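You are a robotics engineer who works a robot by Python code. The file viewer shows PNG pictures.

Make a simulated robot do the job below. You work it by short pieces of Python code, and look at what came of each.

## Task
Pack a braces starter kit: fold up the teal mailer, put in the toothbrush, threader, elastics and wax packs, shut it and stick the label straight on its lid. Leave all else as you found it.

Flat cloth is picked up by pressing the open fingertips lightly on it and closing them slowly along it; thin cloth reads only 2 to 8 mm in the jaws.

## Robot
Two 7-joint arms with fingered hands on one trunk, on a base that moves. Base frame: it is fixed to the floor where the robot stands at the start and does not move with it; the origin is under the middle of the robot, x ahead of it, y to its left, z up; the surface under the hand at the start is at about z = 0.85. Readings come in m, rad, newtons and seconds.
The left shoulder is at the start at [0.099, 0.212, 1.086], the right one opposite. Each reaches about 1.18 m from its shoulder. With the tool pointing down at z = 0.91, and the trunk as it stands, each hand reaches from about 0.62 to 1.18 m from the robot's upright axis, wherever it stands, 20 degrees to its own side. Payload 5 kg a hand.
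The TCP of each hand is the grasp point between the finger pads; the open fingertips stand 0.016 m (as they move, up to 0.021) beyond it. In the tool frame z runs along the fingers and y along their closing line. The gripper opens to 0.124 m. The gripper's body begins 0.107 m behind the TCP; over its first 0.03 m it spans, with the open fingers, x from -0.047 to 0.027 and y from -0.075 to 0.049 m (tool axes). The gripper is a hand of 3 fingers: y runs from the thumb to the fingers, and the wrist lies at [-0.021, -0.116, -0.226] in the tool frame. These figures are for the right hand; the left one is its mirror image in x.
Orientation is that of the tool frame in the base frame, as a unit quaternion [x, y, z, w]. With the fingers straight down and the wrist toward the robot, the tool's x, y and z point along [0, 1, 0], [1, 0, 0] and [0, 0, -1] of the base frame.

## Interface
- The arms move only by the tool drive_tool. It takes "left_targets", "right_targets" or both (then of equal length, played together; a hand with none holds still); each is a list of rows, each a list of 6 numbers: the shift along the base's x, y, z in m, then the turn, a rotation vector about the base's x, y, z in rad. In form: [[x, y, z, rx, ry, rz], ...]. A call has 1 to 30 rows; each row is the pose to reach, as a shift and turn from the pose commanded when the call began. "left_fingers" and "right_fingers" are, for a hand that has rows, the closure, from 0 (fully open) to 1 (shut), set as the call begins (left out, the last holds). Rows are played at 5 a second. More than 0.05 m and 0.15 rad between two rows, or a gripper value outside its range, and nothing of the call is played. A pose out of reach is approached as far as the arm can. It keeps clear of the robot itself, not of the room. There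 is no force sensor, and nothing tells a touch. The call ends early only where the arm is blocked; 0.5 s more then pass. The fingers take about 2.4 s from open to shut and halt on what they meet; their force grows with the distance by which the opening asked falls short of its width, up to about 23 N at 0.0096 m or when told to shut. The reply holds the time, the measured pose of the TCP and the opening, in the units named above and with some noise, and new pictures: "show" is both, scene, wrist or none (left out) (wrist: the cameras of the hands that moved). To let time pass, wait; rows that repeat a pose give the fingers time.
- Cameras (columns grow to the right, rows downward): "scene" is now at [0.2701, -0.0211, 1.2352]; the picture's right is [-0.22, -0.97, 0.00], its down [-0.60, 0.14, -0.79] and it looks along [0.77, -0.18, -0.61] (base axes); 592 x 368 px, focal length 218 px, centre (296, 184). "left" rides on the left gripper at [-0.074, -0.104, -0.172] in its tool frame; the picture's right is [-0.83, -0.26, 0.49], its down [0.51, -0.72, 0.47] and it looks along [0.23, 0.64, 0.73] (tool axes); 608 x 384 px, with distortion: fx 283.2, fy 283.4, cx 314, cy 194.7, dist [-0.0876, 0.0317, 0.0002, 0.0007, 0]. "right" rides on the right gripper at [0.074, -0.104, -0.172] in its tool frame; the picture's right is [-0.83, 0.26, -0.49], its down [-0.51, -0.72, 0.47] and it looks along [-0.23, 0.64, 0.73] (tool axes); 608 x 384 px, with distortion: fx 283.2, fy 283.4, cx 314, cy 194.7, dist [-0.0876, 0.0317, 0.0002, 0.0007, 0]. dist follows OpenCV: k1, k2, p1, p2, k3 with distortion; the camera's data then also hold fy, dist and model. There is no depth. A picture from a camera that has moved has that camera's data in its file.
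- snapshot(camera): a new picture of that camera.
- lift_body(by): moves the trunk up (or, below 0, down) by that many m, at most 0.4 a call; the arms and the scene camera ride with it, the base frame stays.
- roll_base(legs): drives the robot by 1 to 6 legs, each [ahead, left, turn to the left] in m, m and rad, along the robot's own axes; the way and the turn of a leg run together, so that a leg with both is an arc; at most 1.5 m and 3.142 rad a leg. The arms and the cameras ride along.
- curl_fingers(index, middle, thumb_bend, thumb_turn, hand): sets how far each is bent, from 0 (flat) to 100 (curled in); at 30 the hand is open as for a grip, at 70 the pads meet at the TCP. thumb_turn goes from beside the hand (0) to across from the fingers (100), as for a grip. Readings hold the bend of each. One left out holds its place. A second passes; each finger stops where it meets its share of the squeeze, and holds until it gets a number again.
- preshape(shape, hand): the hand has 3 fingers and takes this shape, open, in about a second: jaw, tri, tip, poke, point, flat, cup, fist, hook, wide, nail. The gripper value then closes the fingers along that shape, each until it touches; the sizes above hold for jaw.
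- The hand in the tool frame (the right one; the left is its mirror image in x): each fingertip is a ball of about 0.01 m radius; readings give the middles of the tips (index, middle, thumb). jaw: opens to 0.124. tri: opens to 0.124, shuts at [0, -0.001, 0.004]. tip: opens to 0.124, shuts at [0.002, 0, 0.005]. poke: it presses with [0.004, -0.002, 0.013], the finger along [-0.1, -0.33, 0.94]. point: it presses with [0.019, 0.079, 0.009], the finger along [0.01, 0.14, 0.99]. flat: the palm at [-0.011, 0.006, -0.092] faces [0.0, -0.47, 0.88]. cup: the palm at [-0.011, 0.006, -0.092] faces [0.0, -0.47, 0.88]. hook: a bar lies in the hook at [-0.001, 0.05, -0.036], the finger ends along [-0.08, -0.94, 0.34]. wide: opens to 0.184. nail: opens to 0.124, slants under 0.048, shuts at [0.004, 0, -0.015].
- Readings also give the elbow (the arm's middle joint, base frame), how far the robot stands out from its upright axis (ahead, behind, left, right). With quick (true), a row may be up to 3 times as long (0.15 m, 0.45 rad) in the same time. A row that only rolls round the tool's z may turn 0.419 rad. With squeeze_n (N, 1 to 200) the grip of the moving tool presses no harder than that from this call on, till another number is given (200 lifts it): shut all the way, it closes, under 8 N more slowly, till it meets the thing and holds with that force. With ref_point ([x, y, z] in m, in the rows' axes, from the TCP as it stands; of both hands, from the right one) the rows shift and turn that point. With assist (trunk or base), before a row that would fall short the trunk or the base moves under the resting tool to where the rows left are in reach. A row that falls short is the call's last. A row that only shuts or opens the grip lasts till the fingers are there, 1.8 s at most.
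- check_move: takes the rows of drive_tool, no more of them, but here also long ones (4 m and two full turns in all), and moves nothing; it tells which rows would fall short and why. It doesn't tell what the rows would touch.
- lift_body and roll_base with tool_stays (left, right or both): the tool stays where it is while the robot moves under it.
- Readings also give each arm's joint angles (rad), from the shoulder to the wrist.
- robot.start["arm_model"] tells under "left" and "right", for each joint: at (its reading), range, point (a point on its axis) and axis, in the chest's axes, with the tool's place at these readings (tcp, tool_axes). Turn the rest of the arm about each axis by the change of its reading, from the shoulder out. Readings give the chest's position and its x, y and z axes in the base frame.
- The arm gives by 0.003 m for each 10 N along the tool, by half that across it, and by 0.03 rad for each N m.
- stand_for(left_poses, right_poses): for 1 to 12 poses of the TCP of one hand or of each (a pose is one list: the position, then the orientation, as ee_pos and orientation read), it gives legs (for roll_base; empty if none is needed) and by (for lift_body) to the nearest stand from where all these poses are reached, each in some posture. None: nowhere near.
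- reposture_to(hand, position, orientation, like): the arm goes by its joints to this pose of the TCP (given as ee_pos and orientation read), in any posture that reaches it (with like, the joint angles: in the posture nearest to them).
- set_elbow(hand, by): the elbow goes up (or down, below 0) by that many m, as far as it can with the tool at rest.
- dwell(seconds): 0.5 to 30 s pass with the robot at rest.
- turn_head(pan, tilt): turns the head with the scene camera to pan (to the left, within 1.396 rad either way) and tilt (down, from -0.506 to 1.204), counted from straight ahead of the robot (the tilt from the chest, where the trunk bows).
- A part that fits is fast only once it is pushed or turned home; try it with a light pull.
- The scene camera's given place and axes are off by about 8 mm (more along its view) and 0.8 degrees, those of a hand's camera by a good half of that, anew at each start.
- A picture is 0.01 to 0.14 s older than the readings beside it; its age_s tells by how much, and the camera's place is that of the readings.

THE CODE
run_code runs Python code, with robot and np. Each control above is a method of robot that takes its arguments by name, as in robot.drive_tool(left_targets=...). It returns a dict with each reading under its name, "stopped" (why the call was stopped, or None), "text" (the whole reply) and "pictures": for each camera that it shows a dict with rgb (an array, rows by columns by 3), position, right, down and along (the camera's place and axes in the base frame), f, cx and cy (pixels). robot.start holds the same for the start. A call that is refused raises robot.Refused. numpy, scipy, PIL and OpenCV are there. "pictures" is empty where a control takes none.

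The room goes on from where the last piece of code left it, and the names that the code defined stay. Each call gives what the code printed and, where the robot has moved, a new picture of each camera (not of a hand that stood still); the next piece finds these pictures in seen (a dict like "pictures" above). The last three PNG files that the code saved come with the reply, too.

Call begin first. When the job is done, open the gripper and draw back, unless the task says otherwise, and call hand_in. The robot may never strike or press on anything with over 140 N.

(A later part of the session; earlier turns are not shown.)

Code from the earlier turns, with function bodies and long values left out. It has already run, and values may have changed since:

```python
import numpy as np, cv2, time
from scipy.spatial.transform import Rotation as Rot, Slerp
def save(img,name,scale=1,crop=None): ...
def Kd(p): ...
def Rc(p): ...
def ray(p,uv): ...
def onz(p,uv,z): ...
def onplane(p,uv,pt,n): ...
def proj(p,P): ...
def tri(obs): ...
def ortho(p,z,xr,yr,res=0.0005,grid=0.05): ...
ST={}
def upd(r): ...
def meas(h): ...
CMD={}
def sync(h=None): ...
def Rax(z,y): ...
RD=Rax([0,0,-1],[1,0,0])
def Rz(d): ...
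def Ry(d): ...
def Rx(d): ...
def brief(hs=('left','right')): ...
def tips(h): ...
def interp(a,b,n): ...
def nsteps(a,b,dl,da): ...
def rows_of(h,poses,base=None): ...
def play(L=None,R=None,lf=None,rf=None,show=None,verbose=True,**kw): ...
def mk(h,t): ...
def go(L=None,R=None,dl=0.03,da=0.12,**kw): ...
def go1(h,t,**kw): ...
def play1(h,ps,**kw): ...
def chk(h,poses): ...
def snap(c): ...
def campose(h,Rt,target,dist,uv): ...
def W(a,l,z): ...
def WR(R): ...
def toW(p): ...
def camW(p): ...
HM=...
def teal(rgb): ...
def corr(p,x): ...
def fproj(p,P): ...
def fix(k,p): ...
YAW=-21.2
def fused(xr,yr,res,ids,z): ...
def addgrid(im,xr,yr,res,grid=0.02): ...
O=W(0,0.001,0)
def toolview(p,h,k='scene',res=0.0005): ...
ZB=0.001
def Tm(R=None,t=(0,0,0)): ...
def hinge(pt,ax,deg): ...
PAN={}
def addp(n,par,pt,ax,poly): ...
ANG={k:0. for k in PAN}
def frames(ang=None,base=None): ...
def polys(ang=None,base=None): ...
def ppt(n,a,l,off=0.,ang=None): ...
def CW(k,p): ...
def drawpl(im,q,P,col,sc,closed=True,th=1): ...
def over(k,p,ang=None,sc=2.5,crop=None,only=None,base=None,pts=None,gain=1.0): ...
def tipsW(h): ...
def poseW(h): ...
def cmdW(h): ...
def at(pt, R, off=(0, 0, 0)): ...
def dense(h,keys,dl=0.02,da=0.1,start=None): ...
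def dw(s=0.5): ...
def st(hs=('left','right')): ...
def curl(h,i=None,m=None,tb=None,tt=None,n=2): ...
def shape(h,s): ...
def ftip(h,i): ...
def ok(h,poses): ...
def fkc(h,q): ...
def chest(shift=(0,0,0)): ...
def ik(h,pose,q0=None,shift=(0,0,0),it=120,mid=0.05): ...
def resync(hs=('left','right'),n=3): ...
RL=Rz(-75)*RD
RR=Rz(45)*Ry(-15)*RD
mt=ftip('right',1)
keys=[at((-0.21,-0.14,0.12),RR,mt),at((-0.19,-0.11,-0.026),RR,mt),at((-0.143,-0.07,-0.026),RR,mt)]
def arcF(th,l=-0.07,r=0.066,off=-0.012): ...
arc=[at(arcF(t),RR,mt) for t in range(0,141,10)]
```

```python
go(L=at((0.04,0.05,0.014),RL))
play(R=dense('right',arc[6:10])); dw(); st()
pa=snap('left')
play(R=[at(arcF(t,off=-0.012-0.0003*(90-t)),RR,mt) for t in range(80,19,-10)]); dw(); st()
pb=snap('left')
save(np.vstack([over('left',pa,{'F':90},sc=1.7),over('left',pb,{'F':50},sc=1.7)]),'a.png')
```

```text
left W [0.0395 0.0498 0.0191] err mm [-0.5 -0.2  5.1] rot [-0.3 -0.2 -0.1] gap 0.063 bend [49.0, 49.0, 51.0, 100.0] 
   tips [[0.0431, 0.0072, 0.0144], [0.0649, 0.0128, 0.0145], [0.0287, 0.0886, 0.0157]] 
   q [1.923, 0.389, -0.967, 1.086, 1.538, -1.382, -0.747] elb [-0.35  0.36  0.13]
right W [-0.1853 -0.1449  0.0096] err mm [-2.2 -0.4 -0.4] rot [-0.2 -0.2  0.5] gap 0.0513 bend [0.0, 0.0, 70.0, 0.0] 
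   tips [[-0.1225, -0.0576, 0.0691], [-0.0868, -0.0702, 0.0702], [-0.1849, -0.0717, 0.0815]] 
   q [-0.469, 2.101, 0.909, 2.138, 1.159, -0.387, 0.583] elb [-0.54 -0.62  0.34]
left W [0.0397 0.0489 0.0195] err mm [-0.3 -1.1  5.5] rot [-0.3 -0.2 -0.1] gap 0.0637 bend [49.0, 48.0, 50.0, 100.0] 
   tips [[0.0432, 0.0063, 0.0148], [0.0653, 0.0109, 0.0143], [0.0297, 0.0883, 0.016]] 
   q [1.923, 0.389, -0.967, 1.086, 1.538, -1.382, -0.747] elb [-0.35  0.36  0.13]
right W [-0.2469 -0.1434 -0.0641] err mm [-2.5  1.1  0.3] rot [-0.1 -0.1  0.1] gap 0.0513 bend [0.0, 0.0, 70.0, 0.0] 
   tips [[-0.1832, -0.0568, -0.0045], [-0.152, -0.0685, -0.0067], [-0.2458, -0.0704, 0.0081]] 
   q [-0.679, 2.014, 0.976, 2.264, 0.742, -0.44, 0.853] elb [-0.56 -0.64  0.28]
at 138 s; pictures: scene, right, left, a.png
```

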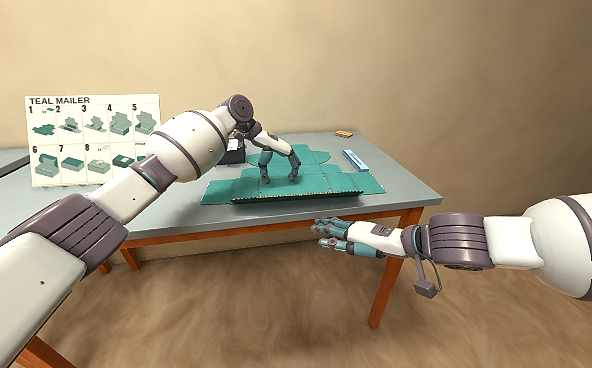

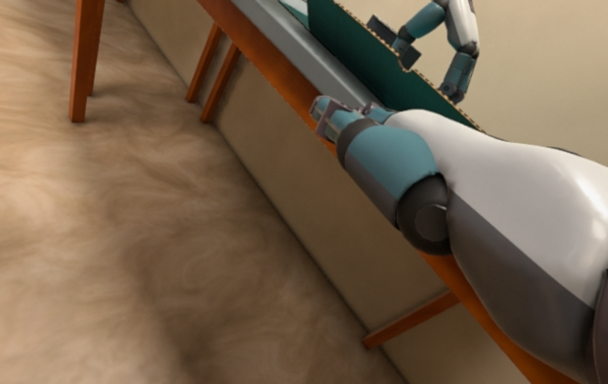

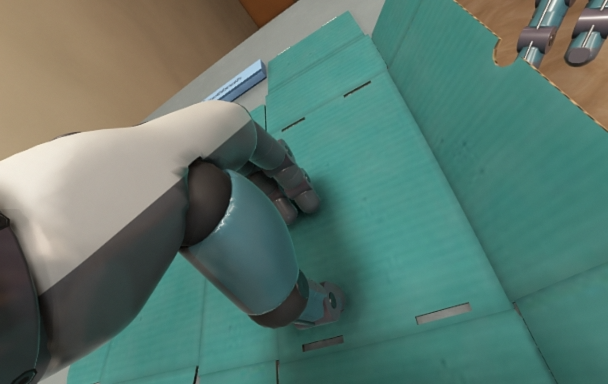

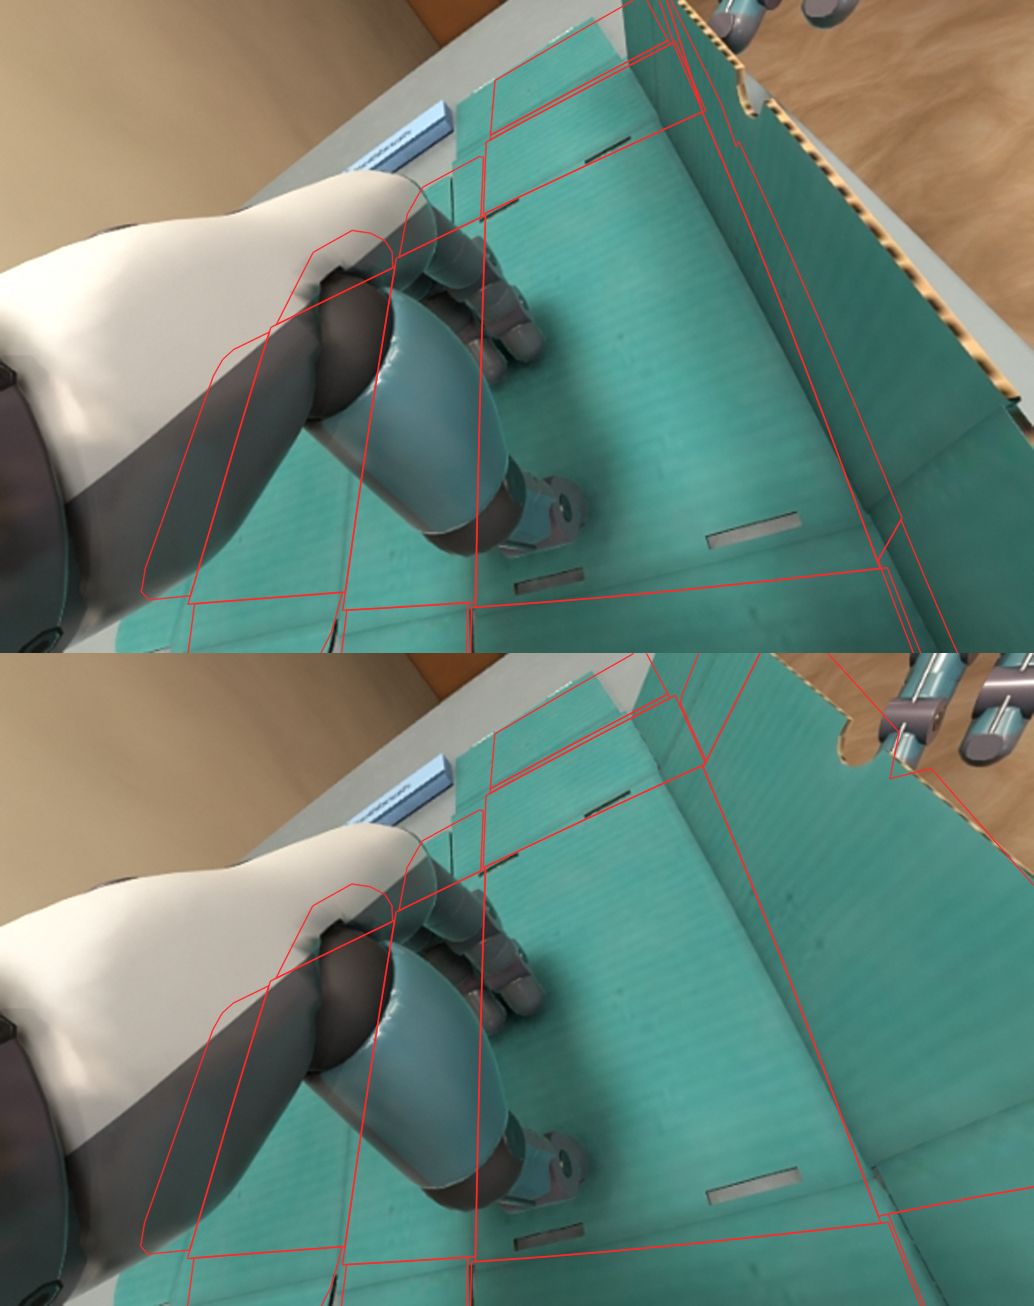

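```python
h5 = r'''
from scipy.optimize import least_squares
from scipy.ndimage import map_coordinates
def baseT(b): return Tm(Rz(b[2]),(b[0],b[1],ZB))
def unpack(x,free,ang,b0):
    a=dict(ang); b=list(b0)
    for n,v in zip(free,x):
        if n=='a': b[0]=v/1000
        elif n=='l': b[1]=v/1000
        elif n=='yaw': b[2]=v
        else: a[n]=v
    return a,b
def pack(free,ang,b0): return np.array([b0[0]*1000 if n=='a' else b0[1]*1000 if n=='l' else b0[2] if n=='yaw' else ang[n] for n in free],float)
def fitpts(obs,free,ang=None,b0=(0,0,0)):
    ang=dict(ANG,**(ang or {})); Q=[CW(k,p) for k,p,_,_,_ in obs]; x0=pack(free,ang,b0)
    def res(x):
        a,b=unpack(x,free,ang,b0); T=frames(a,baseT(b))
        return np.concatenate([proj(q,(T[n]@np.array([al[0],al[1],0,1]))[:3])[0]-uv for q,(_,_,n,al,uv) in zip(Q,obs)]+[(x-x0)*0.002])
    o=least_squares(res,x0); print('fit',dict(zip(free,o.x.round(1).tolist())),'res',np.abs(o.fun[:2*len(obs)]).max().round(1))
    return unpack(o.x,free,ang,b0)
def edges_():
    E=[]
    for n,(par,pt,ax,poly) in PAN.items():
        if n.startswith('sp'): continue
        m=len(poly)
        for i in range(m):
            p,q=poly[i],poly[(i+1)%m]; L=np.linalg.norm(p-q)
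            if par is not None:
                d=[abs((v[0]-pt[0])*ax[1]-(v[1]-pt[1])*ax[0]) for v in(p,q)]
                if max(d)<1e-4 and not n.startswith('I'): continue
            k=int(L/0.008)
            for j in range(k): E.append((n,p+(q-p)*(j+.5)/k,(q-p)/L))
    for s in(1,-1):
        for a0 in(-.04,.04):
            for j in(-.012,-.004,.004,.012):
                for dl in(-.002,.002): E.append(('base',np.array([a0+j,s*.1145+dl,0,1]),np.array([1.,0,0,0])))
    return E
EDG=edges_(); EN=np.array([e[0] for e in EDG]); EP=np.array([e[1] for e in EDG]); ED=np.array([e[2] for e in EDG])
def epts(T):
    P=np.zeros((len(EN),3));D=P.copy()
    for n in PAN:
        m=EN==n; P[m]=(EP[m]@T[n].T)[:,:3]; D[m]=(ED[m]@T[n].T)[:,:3]
    return P,D
from matplotlib.path import Path as MPath
def visible(T,P,c):
    vis=np.ones(len(P),bool)
    for n in PAN:
        Ti=np.linalg.inv(T[n]); cl=(Ti@np.r_[c,1])[:3]; Pl=P@Ti[:3,:3].T+Ti[:3,3]
        t=cl[2]/(cl[2]-Pl[:,2]+1e-12); X=cl+(Pl-cl)*t[:,None]
        hit=(t>0)&(t<1)&(np.abs(Pl[:,2])>0.0025)&MPath(PAN[n][3][:,:2]).contains_points(X[:,:2])
        vis&=~hit
    return vis
def fitedge(pics,free,ang=None,b0=(0,0,0),rngs=(8,5,3,2),only=None):
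    ang=dict(ANG,**(ang or {})); x=pack(free,ang,b0); x0=x.copy()
    Q=[CW(k,p) for k,p in pics]; IM=[np.log(cv2.GaussianBlur(p['rgb'].astype(np.float32),(0,0),0.6)+15) for k,p in pics]
    TL=[teal(p['rgb']) for k,p in pics]
    for rg in rngs:
        a,b=unpack(x,free,ang,b0); T=frames(a,baseT(b)); P,D=epts(T); M=[]
        for (k,p),q,im,tl in zip(pics,Q,IM,TL):
            vis=visible(T,P,q['position']); uv=proj(q,P); t=proj(q,P+D*0.002)-uv
            t/=np.linalg.norm(t,axis=1,keepdims=True)+1e-9; nn=np.c_[-t[:,1],t[:,0]]; H,Wd=im.shape[:2]
            vis&=(uv[:,0]>4)&(uv[:,0]<Wd-5)&(uv[:,1]>4)&(uv[:,1]<H-5)
            if only: vis&=np.isin(EN,only)
            if k in HM: vis&=~MPath(HM[k]).contains_points(uv)
            i=np.where(vis)[0]; r_=rg*(0.6 if k=='scene' else 1); s=np.arange(-r_-1,r_+1.01,0.25)
            if len(i)==0: M.append((i,np.zeros((0,2)),np.zeros((0,2)),np.zeros(0))); continue
            S=uv[i,None]+nn[i,None]*s[None,:,None]
            pr=sum(np.stack([map_coordinates(im[...,c],[S[...,1]+w*t[i,1,None],S[...,0]+w*t[i,0,None]],order=1,mode='nearest') for c in range(3)],-1) for w in(-1.5,0,1.5))/3
            g=np.linalg.norm(pr[:,8:]-pr[:,:-8],axis=-1); sm=s[4:-4]; j=(g*np.exp(-0.5*(sm/(r_*1.0))**2)).argmax(1); gm=g[np.arange(len(i)),j]
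            X=uv[i]+nn[i]*sm[j][:,None]
            tt=np.maximum(*[map_coordinates(tl,[(X+w*nn[i])[:,1],(X+w*nn[i])[:,0]],order=1,mode='nearest') for w in(-4,4)])
            g_=(gm>0.06)&(tt>0.6)&(j>0)&(j<len(sm)-1)
            M.append((i[g_],X[g_],nn[i][g_],np.clip(gm[g_]/0.3,0,1)))
        def res(x):
            a,b=unpack(x,free,ang,b0); P,_=epts(frames(a,baseT(b))); o=[]
            for q,(i,X,nn,w) in zip(Q,M):
                if len(i): u,v=fproj(q,P[i]); o.append(((np.c_[u,v]-X)*nn).sum(1)*w)
            return np.concatenate(o+[(x-x0)*0.05])
        o=least_squares(res,x,loss='cauchy',f_scale=max(0.7,rg/4),max_nfev=12); x=o.x
    print('edgefit',dict(zip(free,x.round(1).tolist())),'n',len(o.fun),'med',np.median(np.abs(o.fun)).round(2))
    return unpack(x,free,ang,b0)
def commit(a,b):
    global O,YAW
    ANG.update(a); O=W(b[0],b[1],0); YAW=YAW+b[2]; print('O',O,'YAW',round(YAW,2),{k:round(float(v),1) for k,v in ANG.items() if abs(v)>0.05})
def over(k,p,ang=None,sc=2.5,crop=None,b=(0,0,0),pts=None,gain=1.0,hid=False):
    q=CW(k,p); im=cv2.resize(p['rgb'],None,fx=sc,fy=sc,interpolation=cv2.INTER_CUBIC)
    if gain!=1: im=np.clip(im*float(gain),0,255).astype(np.uint8)
    T=frames(ang,baseT(b)); P,D=epts(T); vis=visible(T,P,q['position'])|hid
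    A=(proj(q,P[vis]-D[vis]*0.0015)+.5)*sc-.5;B=(proj(q,P[vis]+D[vis]*0.0015)+.5)*sc-.5
    for a_,b_ in zip(A,B):
        if min(a_.min(),b_.min())>-3000: cv2.line(im,tuple((a_*16).astype(int)),tuple((b_*16).astype(int)),(255,30,30),1,cv2.LINE_AA,4)
    if pts is not None:
        for uv in proj(q,np.array(pts)): cv2.circle(im,tuple(((uv+.5)*sc).astype(int)),4,(255,255,0),1)
    if crop: im=im[int(crop[1]*sc):int(crop[3]*sc),int(crop[0]*sc):int(crop[2]*sc)]
    return im
'''
try:
    import matplotlib; print('mpl ok')
except Exception as e:
    print('no mpl')
    h5=h5.replace("from matplotlib.path import Path as MPath","""class MPath:
    def __init__(s,v): s.v=np.array(v,float)
    def contains_points(s,X):
        ins=np.zeros(len(X),bool); v=s.v
        for i in range(len(v)):
            a,b=v[i],v[i-1]
            if a[1]!=b[1]: ins^=((a[1]>X[:,1])!=(b[1]>X[:,1]))&(X[:,0]<(b[0]-a[0])*(X[:,1]-a[1])/(b[1]-a[1])+a[0])
        return ins""")
open('h5.py','w').write(h5); exec(h5)
a,b=fitpts([('left',pb,'base',(-.04,.1145),(443,314)),('left',pb,'base',(.04,.1145),(323,344)),('left',pb,'base',(-.04,-.1145),(358,89)),('left',pb,'base',(.04,-.1145),(293,124)),('left',pb,'F',(-.158,-.01),(500,38))],['a','l','yaw','F'])
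a,b=fitedge([('left',pb),('scene',seen['scene']),('right',seen['right'])],['a','l','yaw','F'],a,b)
fitpts([('left',pa,'F',(-.158,-.01),(436,40))],['F'],{'F':80},b)
save(over('left',pb,a,b=b,sc=2),'a.png'); commit(a,b)
```

```text
no mpl
fit {'a': 10.0, 'l': -4.7, 'yaw': 6.1, 'F': 45.9} res 3.1
edgefit {'a': 11.1, 'l': -4.8, 'yaw': 6.4, 'F': 43.9} n 843 med 0.28
fit {'F': 73.2} res 2.5
O [ 0.7229 -0.1129  0.85  ] YAW -14.82 {'F': 43.9}
at 138 s; pictures: a.png
```

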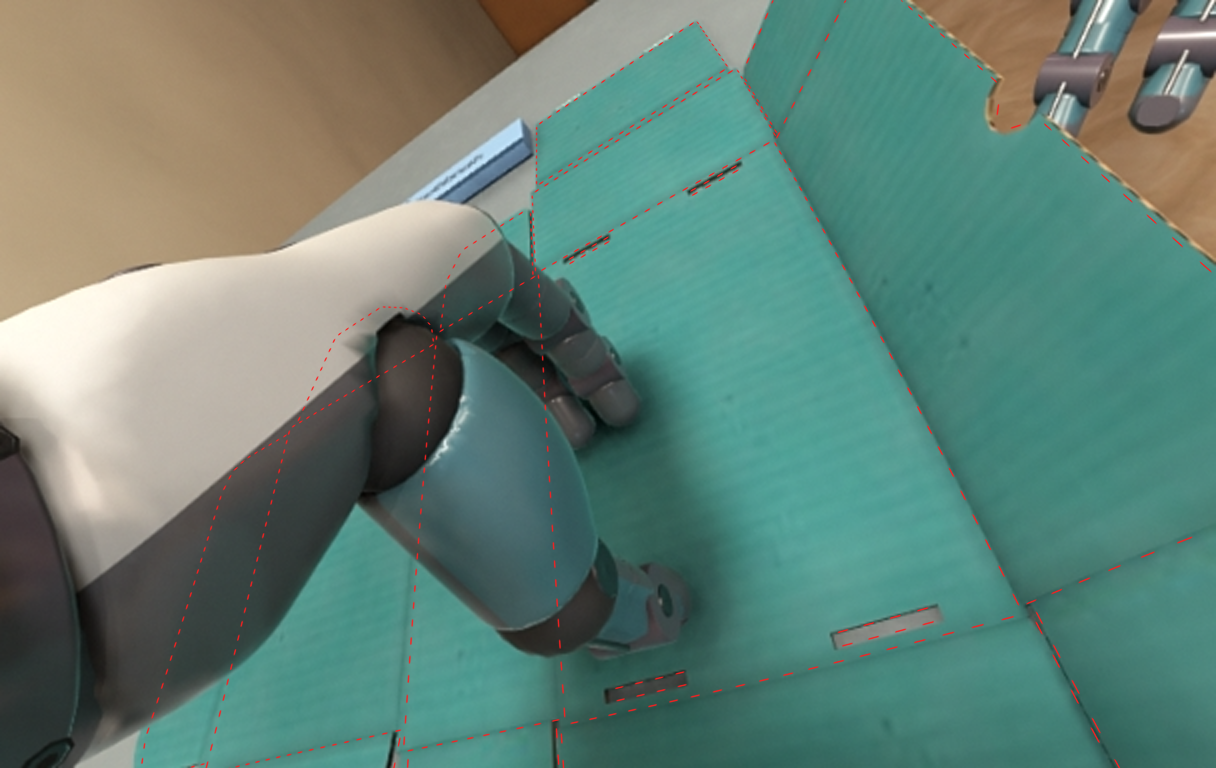

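```python
p,R=cmdW('left'); go(L=at(p+[0,0,0.05],R),dl=0.02)
p,R=cmdW('right'); go(R=at(p+[-0.02,-0.05,0.0],R)); go(R=at(p+[0.0,-0.12,0.2],R))
go(L=at((-0.10,0.25,0.16),Rz(-25)*RD),R=at((-0.12,-0.22,0.22),Rz(20)*RD))
def base_to(a,l,yaw=0,**kw):
    x,y,h=ST['robot x, y, heading']; t=W(a,l,0); d=Rot.from_euler('z',-h).apply([t[0]-x,t[1]-y,0]); dh=np.radians(YAW+yaw)-h
    legs=[[float(d[0]),float(d[1]),0.]]
    if abs(dh)>0.02: legs.append([0.,0.,float(dh)])
    r=upd(robot.roll_base(legs=legs,**kw)); 
    if r['stopped']: print('STOP',r['stopped'])
    dw(0.5); resync(); x,y,h=ST['robot x, y, heading']; print('base',toW([x,y,0.85]),np.degrees(h)-YAW)
base_to(-0.76,0.0)
st()
PS=[(k,snap(k)) for k in('left','right','scene')]
a,b=fitedge(PS,['a','l','yaw','F']); commit(a,b)
save(np.hstack([ortho(CW(k,p),0.001,(-0.2,0.45),(-0.4,0.4),res=0.001) for k,p in PS[:2]]),'a.png')
```

```text
base [-0.7604  0.0047  0.    ] -0.19261302033675065
left W [0.0203 0.2379 0.1602] err mm [ 0. -0.  0.] rot [ 0.  0. -0.] gap 0.0678 bend [48.0, 48.0, 48.0, 100.0] 
   tips [[0.0582, 0.2167, 0.1547], [0.0661, 0.238, 0.1548], [-0.0224, 0.2532, 0.1578]] 
   q [1.943, 0.927, -0.89, 1.883, 1.225, -1.501, 0.496] elb [-0.35  0.58  0.18]
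right W [ 0.0447 -0.233   0.2181] err mm [-0. -0.  0.] rot [0. 0. 0.] gap 0.0513 bend [0.0, 0.0, 70.0, 0.0] 
   tips [[0.1437, -0.1667, 0.2486], [0.1684, -0.1885, 0.243], [0.0846, -0.1569, 0.2743]] 
   q [-0.119, 2.288, 0.887, 1.735, 1.885, -0.859, 0.295] elb [-0.42 -0.56  0.46]
edgefit {'a': 3.6, 'l': -1.6, 'yaw': -0.1, 'F': 44.0} n 1559 med 0.24
O [ 0.726  -0.1154  0.85  ] YAW -14.94 {'F': 44.0}
at 149 s; pictures: scene, right, left, a.png
```

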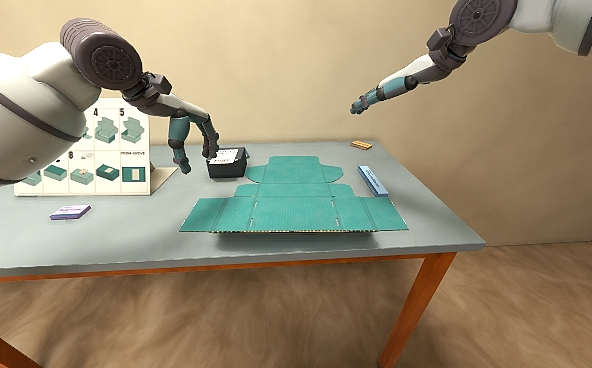

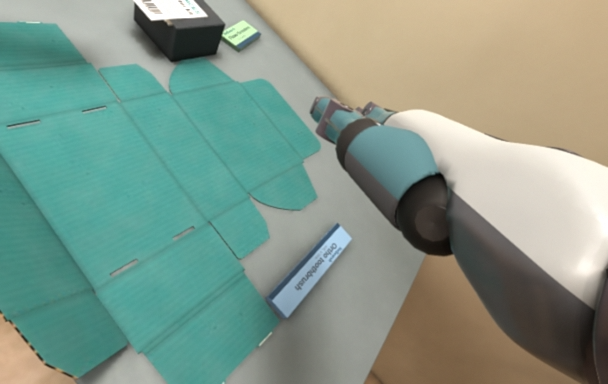

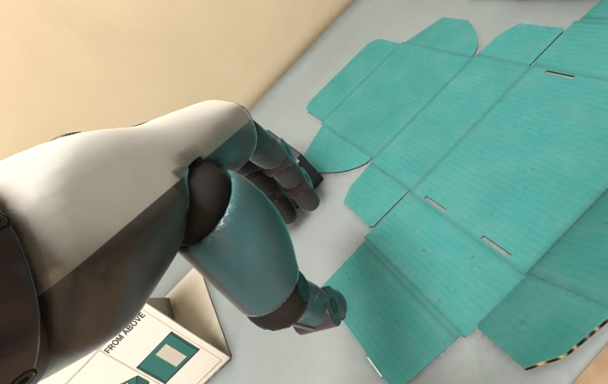

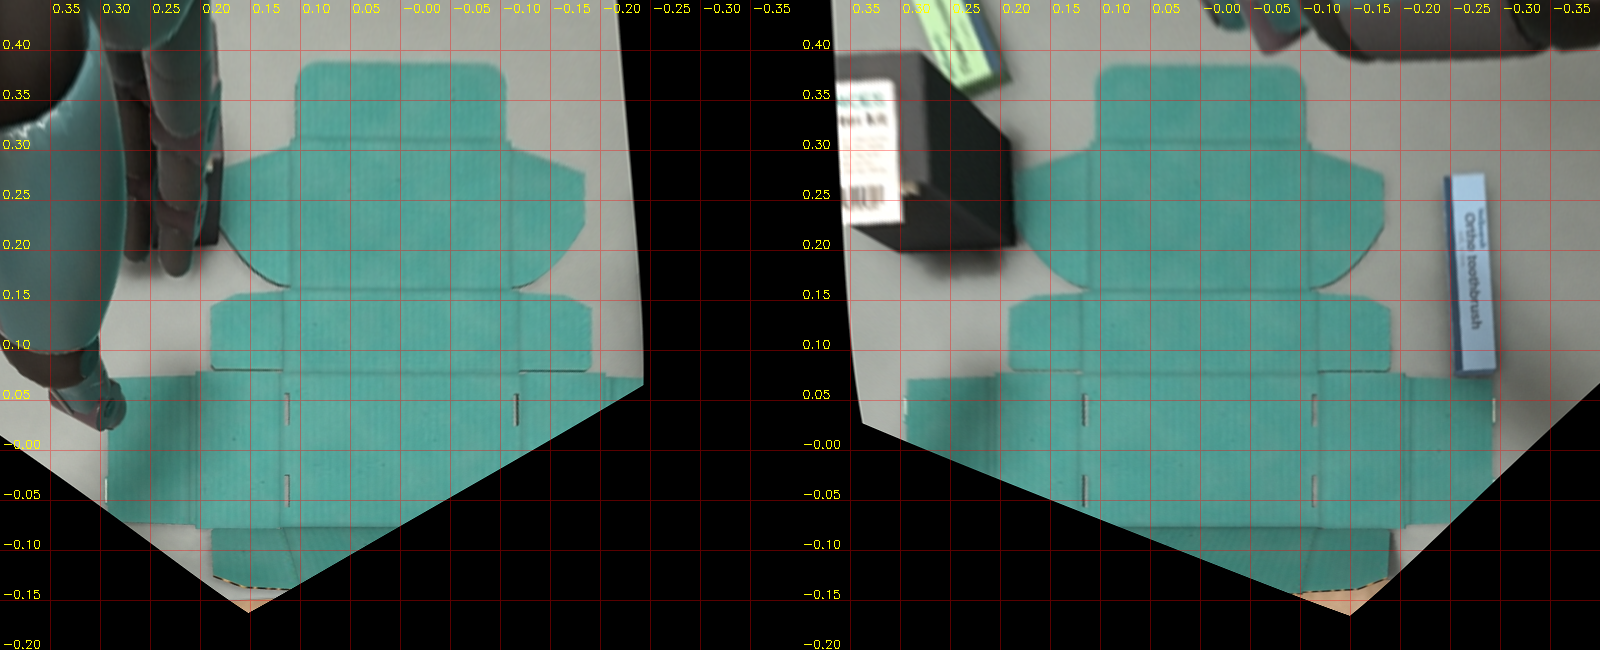

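```python
RL=Rz(-60)*RD
play(L=[CMD['left']]*3,lf=0.15)
go(L=at((0.01,0.02,0.10),RL)); go(L=at((0.01,0.02,0.025),RL),dl=0.02); go(L=at((0.01,0.02,0.0165),RL),dl=0.005); dw(); st(['left'])
go(L=at((-0.025,0.008,0.0165),RL),dl=0.006); dw(); st(['left'])
go(L=at((-0.025,0.008,0.08),RL),dl=0.02)
PS=[(k,snap(k)) for k in('left','right','scene')]
save(np.hstack([ortho(CW(k,p),0.001,(-0.2,0.45),(-0.4,0.4),res=0.001) for k,p in PS[:2]]),'a.png')
```

```text
left W [0.0082 0.0161 0.0182] err mm [-1.8 -3.9  1.7] rot [-0.2 -0.3 -0.4] gap 0.1049 bend [36.0, 36.0, 36.0, 98.0] 
   tips [[0.0321, -0.0407, 0.0134], [0.0525, -0.0294, 0.0138], [-0.0245, 0.0715, 0.0148]] 
   q [1.803, 0.614, -1.007, 1.773, 1.319, -1.29, -0.038] elb [-0.28  0.46  0.09]
left W [-0.024   0.0056  0.0181] err mm [ 1.  -2.4  1.6] rot [-0.2 -0.3 -0.2] gap 0.1051 bend [36.0, 36.0, 36.0, 98.0] 
   tips [[0.0001, -0.0512, 0.0133], [0.0204, -0.0399, 0.0137], [-0.0568, 0.0609, 0.0147]] 
   q [1.784, 0.63, -1.007, 1.869, 1.288, -1.297, 0.042] elb [-0.29  0.47  0.09]
at 160 s; pictures: scene, left, a.png
```

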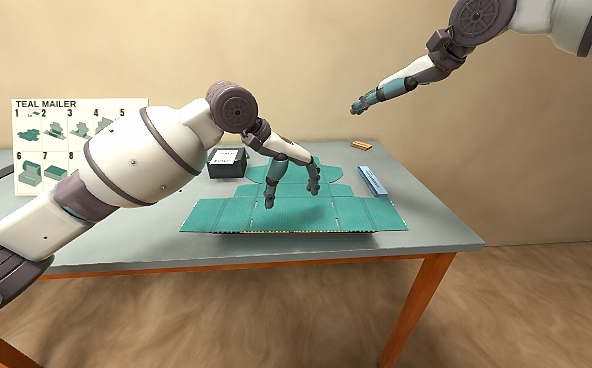

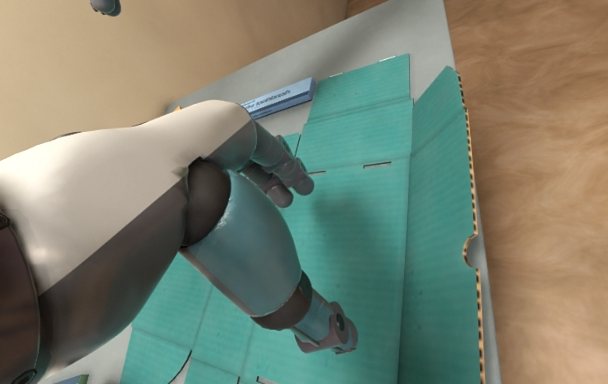

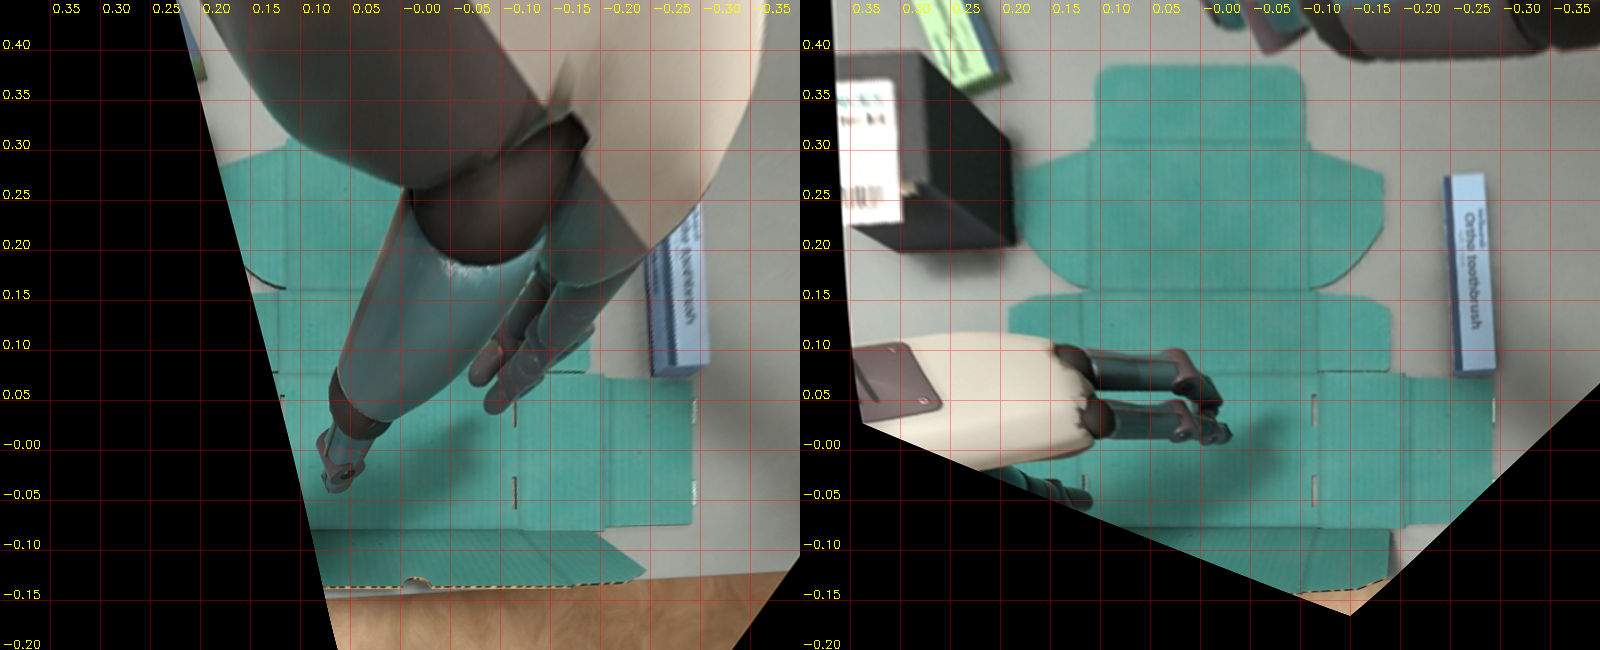

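```python
st(['left'])
shape('left','wide'); dw(); print(ST['left_fingertips'])
RL=Rz(-70)*RD
def probe(h,R,pt,off,d,step=0.002,maxn=12,thr=0.0018,verbose=True):
    # step the tool point along d until the measured pose lags
    pt=np.array(pt,float); d=np.array(d,float)
    go1(h,at(pt,R,off),dl=0.02); dw(); e0=np.dot(poseW(h)[0]-cmdW(h)[0],d); f0=np.array(ST[h+'_fingertips'])
    for i in range(maxn):
        pt=pt+d*step; go1(h,at(pt,R,off)); e=np.dot(poseW(h)[0]-cmdW(h)[0],d)-e0
        df=np.abs(np.array(ST[h+'_fingertips'])-f0).max()
        if verbose: print('  ',pt,'lag %.1f'%(-e*1000),'fing %.1f'%(df*1000),tipsW(h)[:,2])
        if -e>thr or df>0.003: break
    return pt
pt=probe('left',RL,(0.01,0.0,0.012),(0,0,0),(0,0,-1))
st(['left'])
```

```text
left W [-0.0258  0.0071  0.0812] err mm [-0.8 -0.9  1.2] rot [ 0.3 -0.  -0.4] gap 0.1058 bend [36.0, 36.0, 36.0, 98.0] 
   tips [[-0.0019, -0.0496, 0.0758], [0.0185, -0.0384, 0.0762], [-0.0585, 0.0625, 0.0784]] 
   q [1.868, 0.613, -0.977, 1.855, 1.356, -1.377, 0.065] elb [-0.27  0.46  0.12]
[[-0.0076, 0.1005, -0.0186], [0.0147, 0.1016, -0.0177], [0.0006, -0.1029, -0.0191]]
   [0.01 0.   0.01] lag 0.3 fing 0.0 [0.0276 0.0268 0.0281]
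   [0.01  0.    0.008] lag 0.8 fing 0.0 [0.0261 0.0253 0.0266]
   [0.01  0.    0.006] lag 0.6 fing 0.0 [0.0237 0.0229 0.0246]
   [0.01  0.    0.004] lag 1.6 fing 0.0 [0.0229 0.0221 0.0234]
   [0.01  0.    0.002] lag 0.9 fing 0.0 [0.0202 0.0194 0.0207]
   [0.01 0.   0.  ] lag 0.9 fing 0.0 [0.0182 0.0174 0.0187]
   [ 0.01   0.    -0.002] lag 0.3 fing 0.0 [0.0156 0.0148 0.0161]
   [ 0.01   0.    -0.004] lag 0.8 fing 1.9 [0.0141 0.0152 0.0146]
   [ 0.01   0.    -0.006] lag 2.4 fing 1.9 [0.0139 0.0149 0.014 ]
left W [ 0.0097 -0.0004 -0.0049] err mm [-0.3 -0.4  1.1] rot [-0.1 -0.1  0.1] gap 0.1836 bend [14.0, 16.0, 0.0, 100.0] 
   tips [[0.037, -0.0973, 0.0139], [0.0587, -0.0908, 0.0149], [-0.0252, 0.0965, 0.014]] 
   q [1.789, 0.572, -1.021, 1.707, 1.398, -1.283, -0.234] elb [-0.27  0.45  0.08]
at 168 s; pictures: scene, left
```

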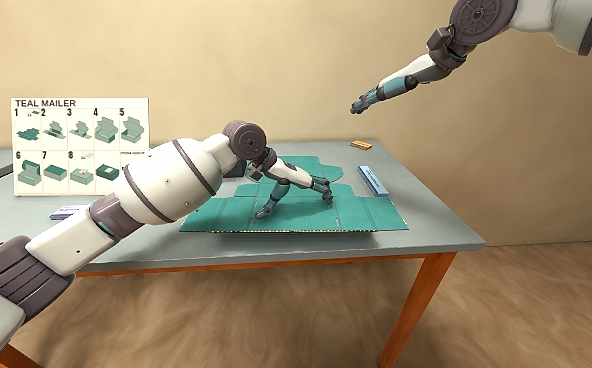

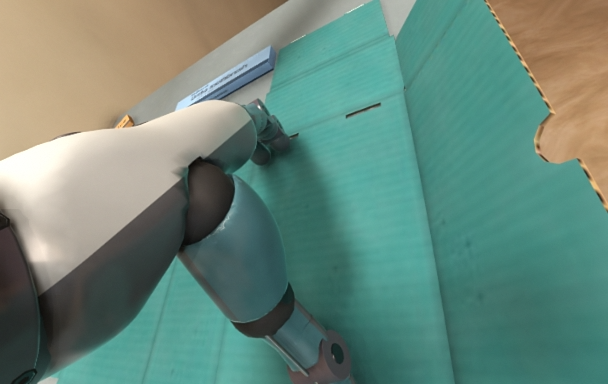

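```python
go(L=at((-0.025,-0.012,-0.0065),RL),dl=0.006); dw(); st(['left'])
go(L=at((-0.025,-0.012,0.07),RL),dl=0.02)
def look(free,cams=('left','right','scene'),ang=None,b0=(0,0,0),do=True,show=None,**kw):
    global PS
    PS=[(k,snap(k)) for k in cams]
    a,b=fitedge(PS,free,ang,b0,**kw)
    for (k,p),f in zip(PS,'abc'):
        if show and k in show: save(over(k,p,a,b=b,sc=2 if k!='scene' else 4,crop=None if k!='scene' else (150,70,450,280)),f+'.png')
    if do: commit(a,b)
    return a,b
a,b=look(['a','l','yaw','F'],b0=(-0.035,-0.012,0),do=False,show=['right'])
```

```text
left W [-0.025  -0.0133 -0.0057] err mm [ 0.  -1.3  0.8] rot [-0.4 -0.4  0.2] gap 0.1836 bend [14.0, 16.0, 0.0, 100.0] 
   tips [[0.0025, -0.1101, 0.0137], [0.0239, -0.1035, 0.0151], [-0.0608, 0.0833, 0.0136]] 
   q [1.768, 0.59, -1.021, 1.808, 1.363, -1.279, -0.15] elb [-0.28  0.45  0.07]
edgefit {'a': -40.0, 'l': -1.2, 'yaw': 0.7, 'F': 53.5} n 470 med 0.22
at 171 s; pictures: scene, left, b.png
```

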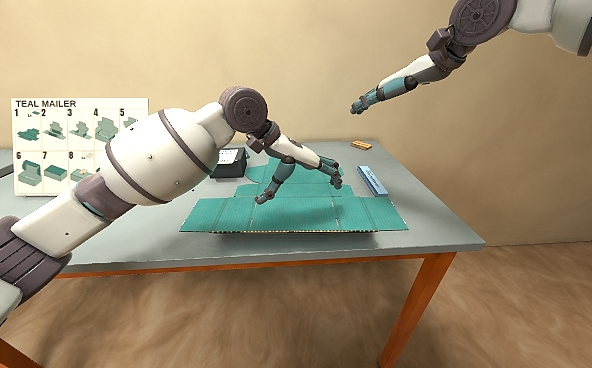

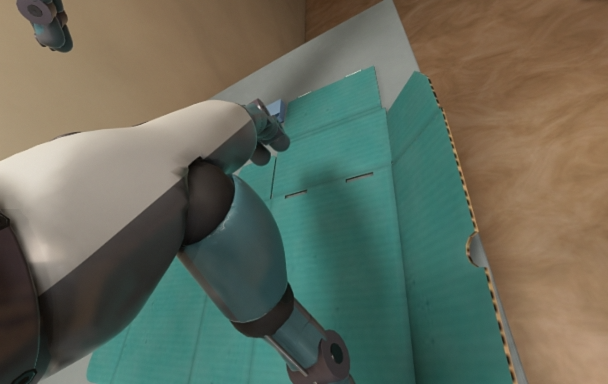

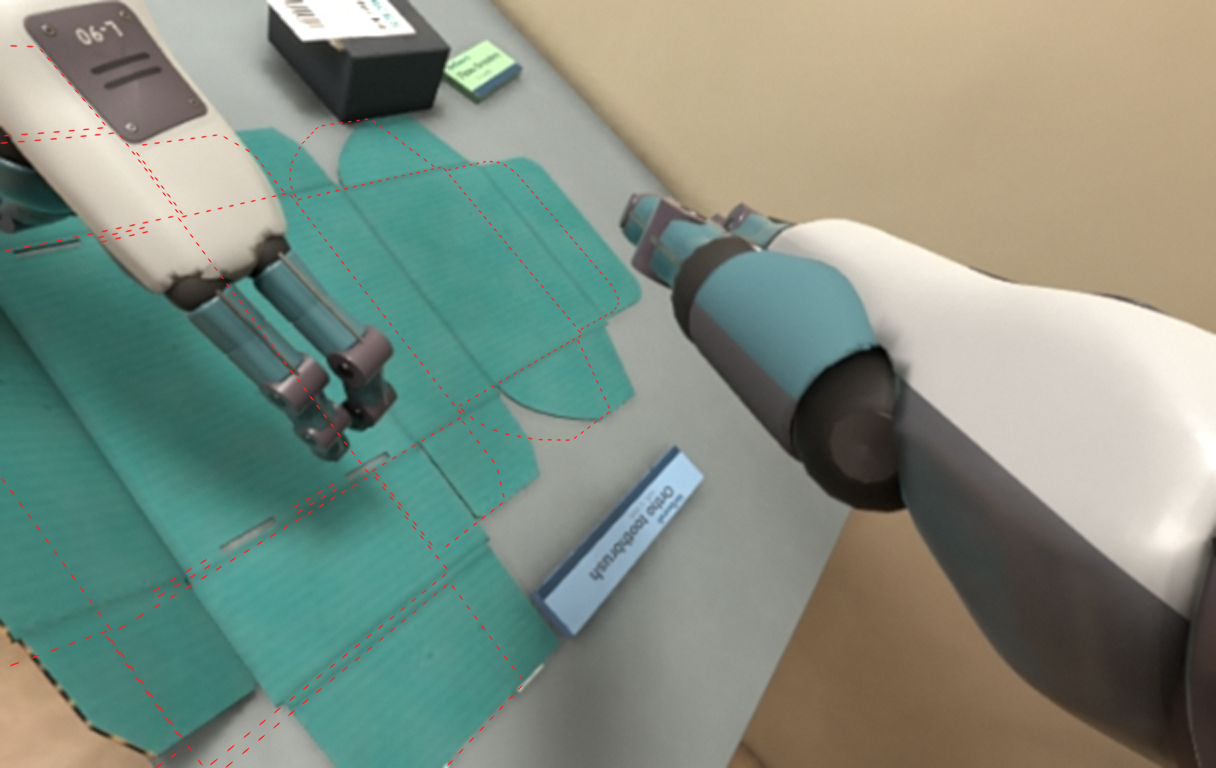

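```python
go(L=at((0.0,0.05,0.10),Rz(-85)*RD))
base_to(-0.85,0.0)
a,b=look(['a','l','yaw','F'])
RL=Rz(-88)*RD; RR=Rz(50)*Ry(-15)*RD; mt=ftip('right',1)
def arcF(th,l=-0.03,r=0.068,off=-0.013): return ppt('F',-0.076-r,l,off,{'F':th})
keys=[at((-0.19,-0.12,0.14),RR,mt),at((-0.17,-0.07,0.03),RR,mt),at(arcF(35),RR,mt)]
arc=[at(arcF(t),RR,mt) for t in range(45,116,7)]
print(ok('right',keys+arc), ok('left',[at((0.035,0,0.05),RL),at((0.035,0,-0.01),RL)]))
```

```text
base [-0.8467 -0.0037  0.    ] -0.12573016244585844
edgefit {'a': 0.3, 'l': 0.8, 'yaw': -0.1, 'F': 43.2} n 1205 med 0.27
O [ 0.7265 -0.1146  0.85  ] YAW -15.05 {'F': 43.2}
every row is in reach every row is in reach
at 176 s; pictures: scene, right, left
```

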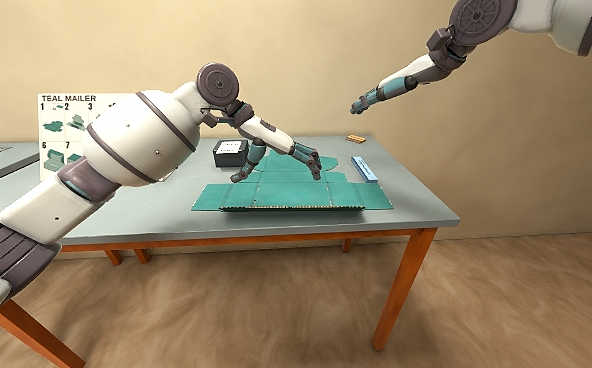

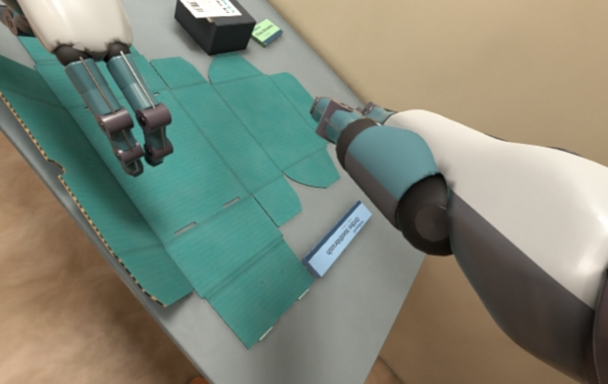

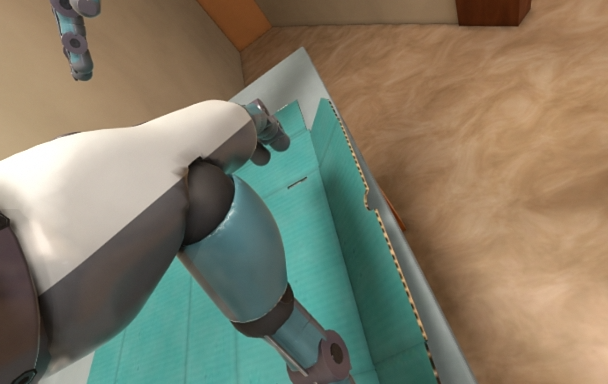

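```python
go(L=at((0.03,0,0.03),RL)); go(L=at((0.03,0,0.0),RL),dl=0.01); go(L=at((0.03,0,-0.010),RL),dl=0.004); dw(); st(['left'])
play(R=dense('right',keys,dl=0.025))
play(R=dense('right',arc)); dw(); st()
pa=snap('left'); a,b=fitedge([('left',pa)],['a','l','yaw','F'],{'F':113})
play(R=[at(arcF(t,off=-0.013-0.0002*(115-t)),RR,mt) for t in range(105,54,-10)]); dw()
pb=snap('left'); a2,b2=fitedge([('left',pb)],['a','l','yaw','F'],{'F':82})
save(np.vstack([over('left',pa,a,b=b,sc=1.7),over('left',pb,a2,b=b2,sc=1.7)]),'a.png')
```

```text
left W [ 0.0293 -0.0021 -0.0061] err mm [-0.7 -2.1  3.9] rot [-0.5 -0.2 -0. ] gap 0.1837 bend [14.0, 16.0, 0.0, 100.0] 
   tips [[0.0251, -0.1026, 0.0135], [0.0482, -0.1032, 0.014], [0.0257, 0.1005, 0.0132]] 
   q [1.871, 0.368, -0.974, 1.19, 1.583, -1.429, -0.846] elb [-0.31  0.35  0.11]
left W [ 0.0306 -0.0021 -0.0058] err mm [ 0.6 -2.1  4.2] rot [-0.5 -0.3 -0. ] gap 0.184 bend [14.0, 16.0, 0.0, 100.0] 
   tips [[0.0264, -0.1026, 0.0137], [0.0491, -0.103, 0.0133], [0.0253, 0.1015, 0.0138]] 
   q [1.869, 0.368, -0.974, 1.187, 1.583, -1.428, -0.848] elb [-0.31  0.35  0.11]
right W [-0.147  -0.1148  0.0121] err mm [ 0.2 -2.1  1.3] rot [ 0.1 -0.4  0.5] gap 0.0513 bend [0.0, 1.0, 70.0, 0.0] 
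   tips [[-0.0922, -0.0227, 0.0724], [-0.0595, -0.0318, 0.0687], [-0.1532, -0.0423, 0.0845]] 
   q [-0.372, 2.208, 0.782, 2.124, 1.218, -0.262, 0.559] elb [-0.48 -0.59  0.38]
edgefit {'a': -2.0, 'l': -1.3, 'yaw': 0.4, 'F': 113.2} n 145 med 0.3
edgefit {'a': -1.1, 'l': -1.1, 'yaw': 0.3, 'F': 72.5} n 169 med 0.28
at 191 s; pictures: scene, right, left, a.png
```

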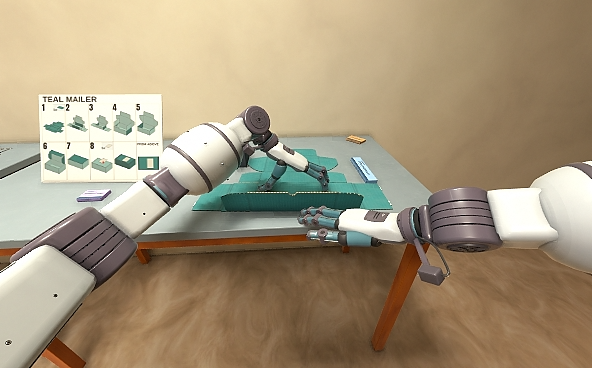

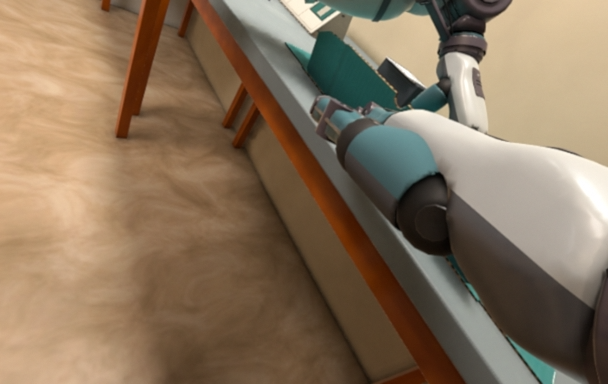

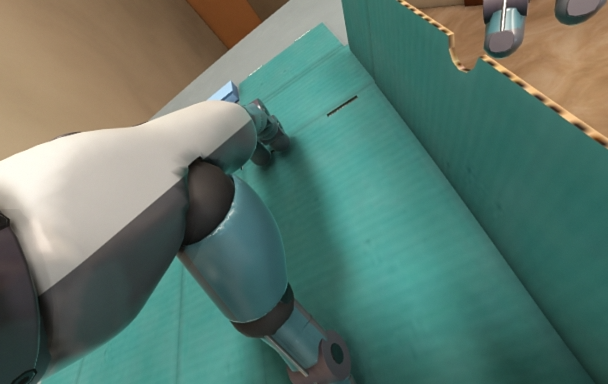

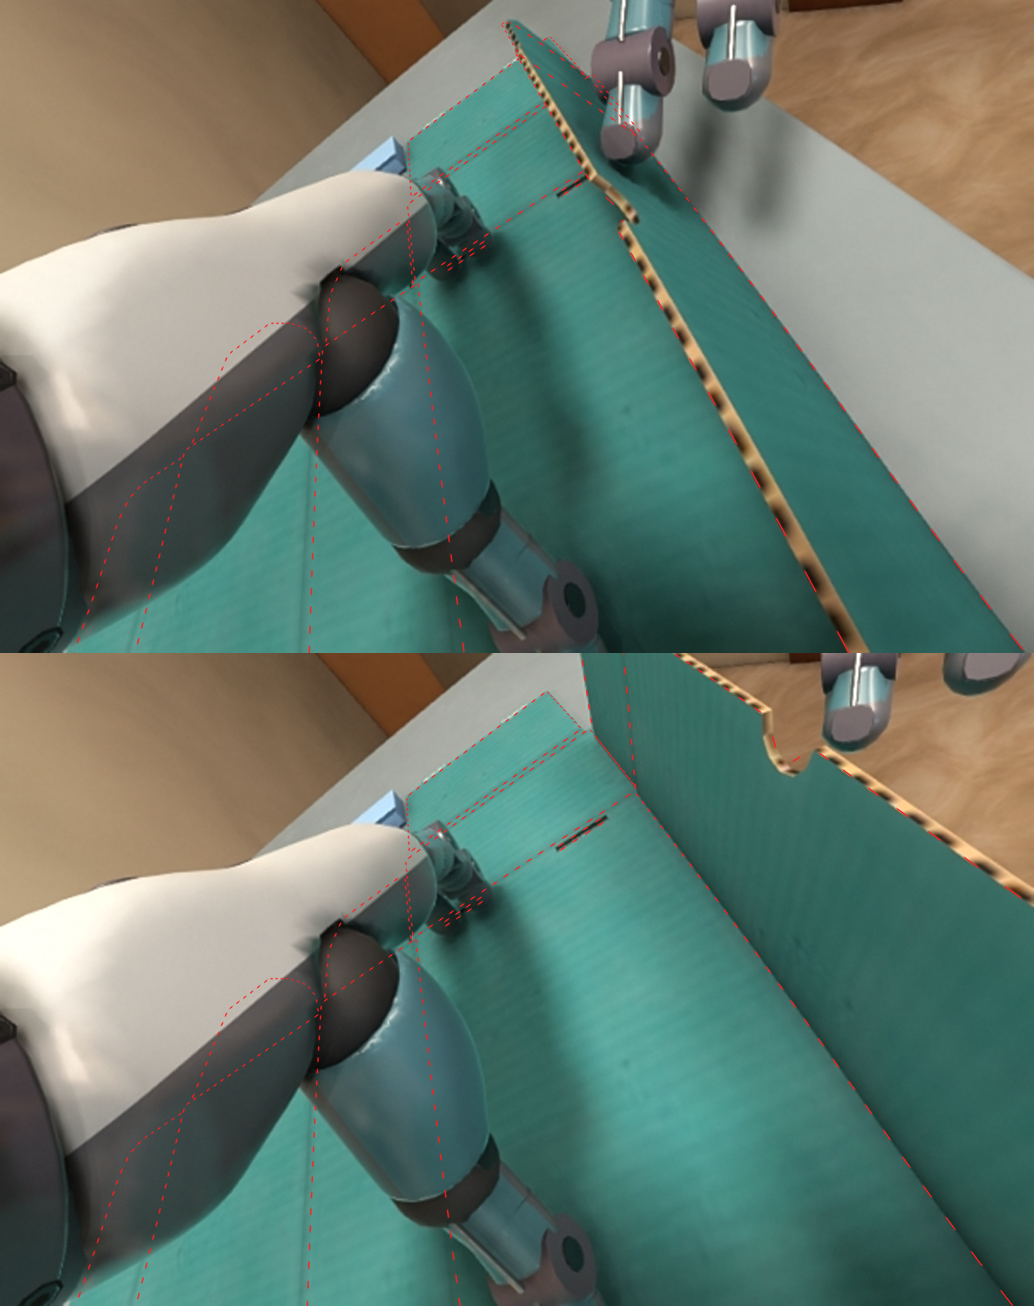

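```python
ZB=0.0015
commit(a2,(0,0,0))
play(R=[at(arcF(t),RR,mt) for t in list(range(65,131,8))+[133,135]]); dw(); st()
pa=snap('left'); a,b=fitedge([('left',pa)],['a','l','yaw','F'],{'F':133})
play(R=[at(arcF(t,off=-0.013-0.0002*(135-t)),RR,mt) for t in range(125,64,-10)]); dw()
pb=snap('left'); a2,b2=fitedge([('left',pb)],['a','l','yaw','F'],{'F':87})
dw(10); pb=snap('left'); a2,b2=fitedge([('left',pb)],['a','l','yaw','F'],a2)
save(np.vstack([over('left',pa,a,b=b,sc=1.7),over('left',pb,a2,b=b2,sc=1.7)]),'a.png')
```

```text
O [ 0.7265 -0.1146  0.85  ] YAW -15.05 {'F': 72.5}
left W [ 0.0312 -0.0008 -0.0062] err mm [ 1.2 -0.8  3.8] rot [-0.4 -0.4  0.1] gap 0.1838 bend [14.0, 16.0, 0.0, 100.0] 
   tips [[0.0271, -0.1013, 0.0131], [0.0503, -0.1021, 0.0133], [0.0282, 0.1022, 0.0127]] 
   q [1.871, 0.37, -0.974, 1.194, 1.58, -1.426, -0.843] elb [-0.31  0.35  0.1 ]
right W [-0.1243 -0.1133  0.0013] err mm [ 1.  -0.6 -0.2] rot [ 0.1 -0.5  0.6] gap 0.0513 bend [0.0, 0.0, 70.0, 0.0] 
   tips [[-0.0698, -0.0211, 0.0616], [-0.0331, -0.0298, 0.0648], [-0.1308, -0.0408, 0.0736]] 
   q [-0.38, 2.257, 0.756, 2.063, 1.255, -0.211, 0.529] elb [-0.46 -0.57  0.38]
edgefit {'a': 3.6, 'l': 0.0, 'yaw': -0.4, 'F': 126.9} n 132 med 0.32
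edgefit {'a': 6.4, 'l': -0.1, 'yaw': -0.4, 'F': 84.5} n 159 med 0.26
edgefit {'a': 6.5, 'l': -0.6, 'yaw': -0.3, 'F': 84.5} n 153 med 0.27
at 206 s; pictures: scene, right, a.png
```

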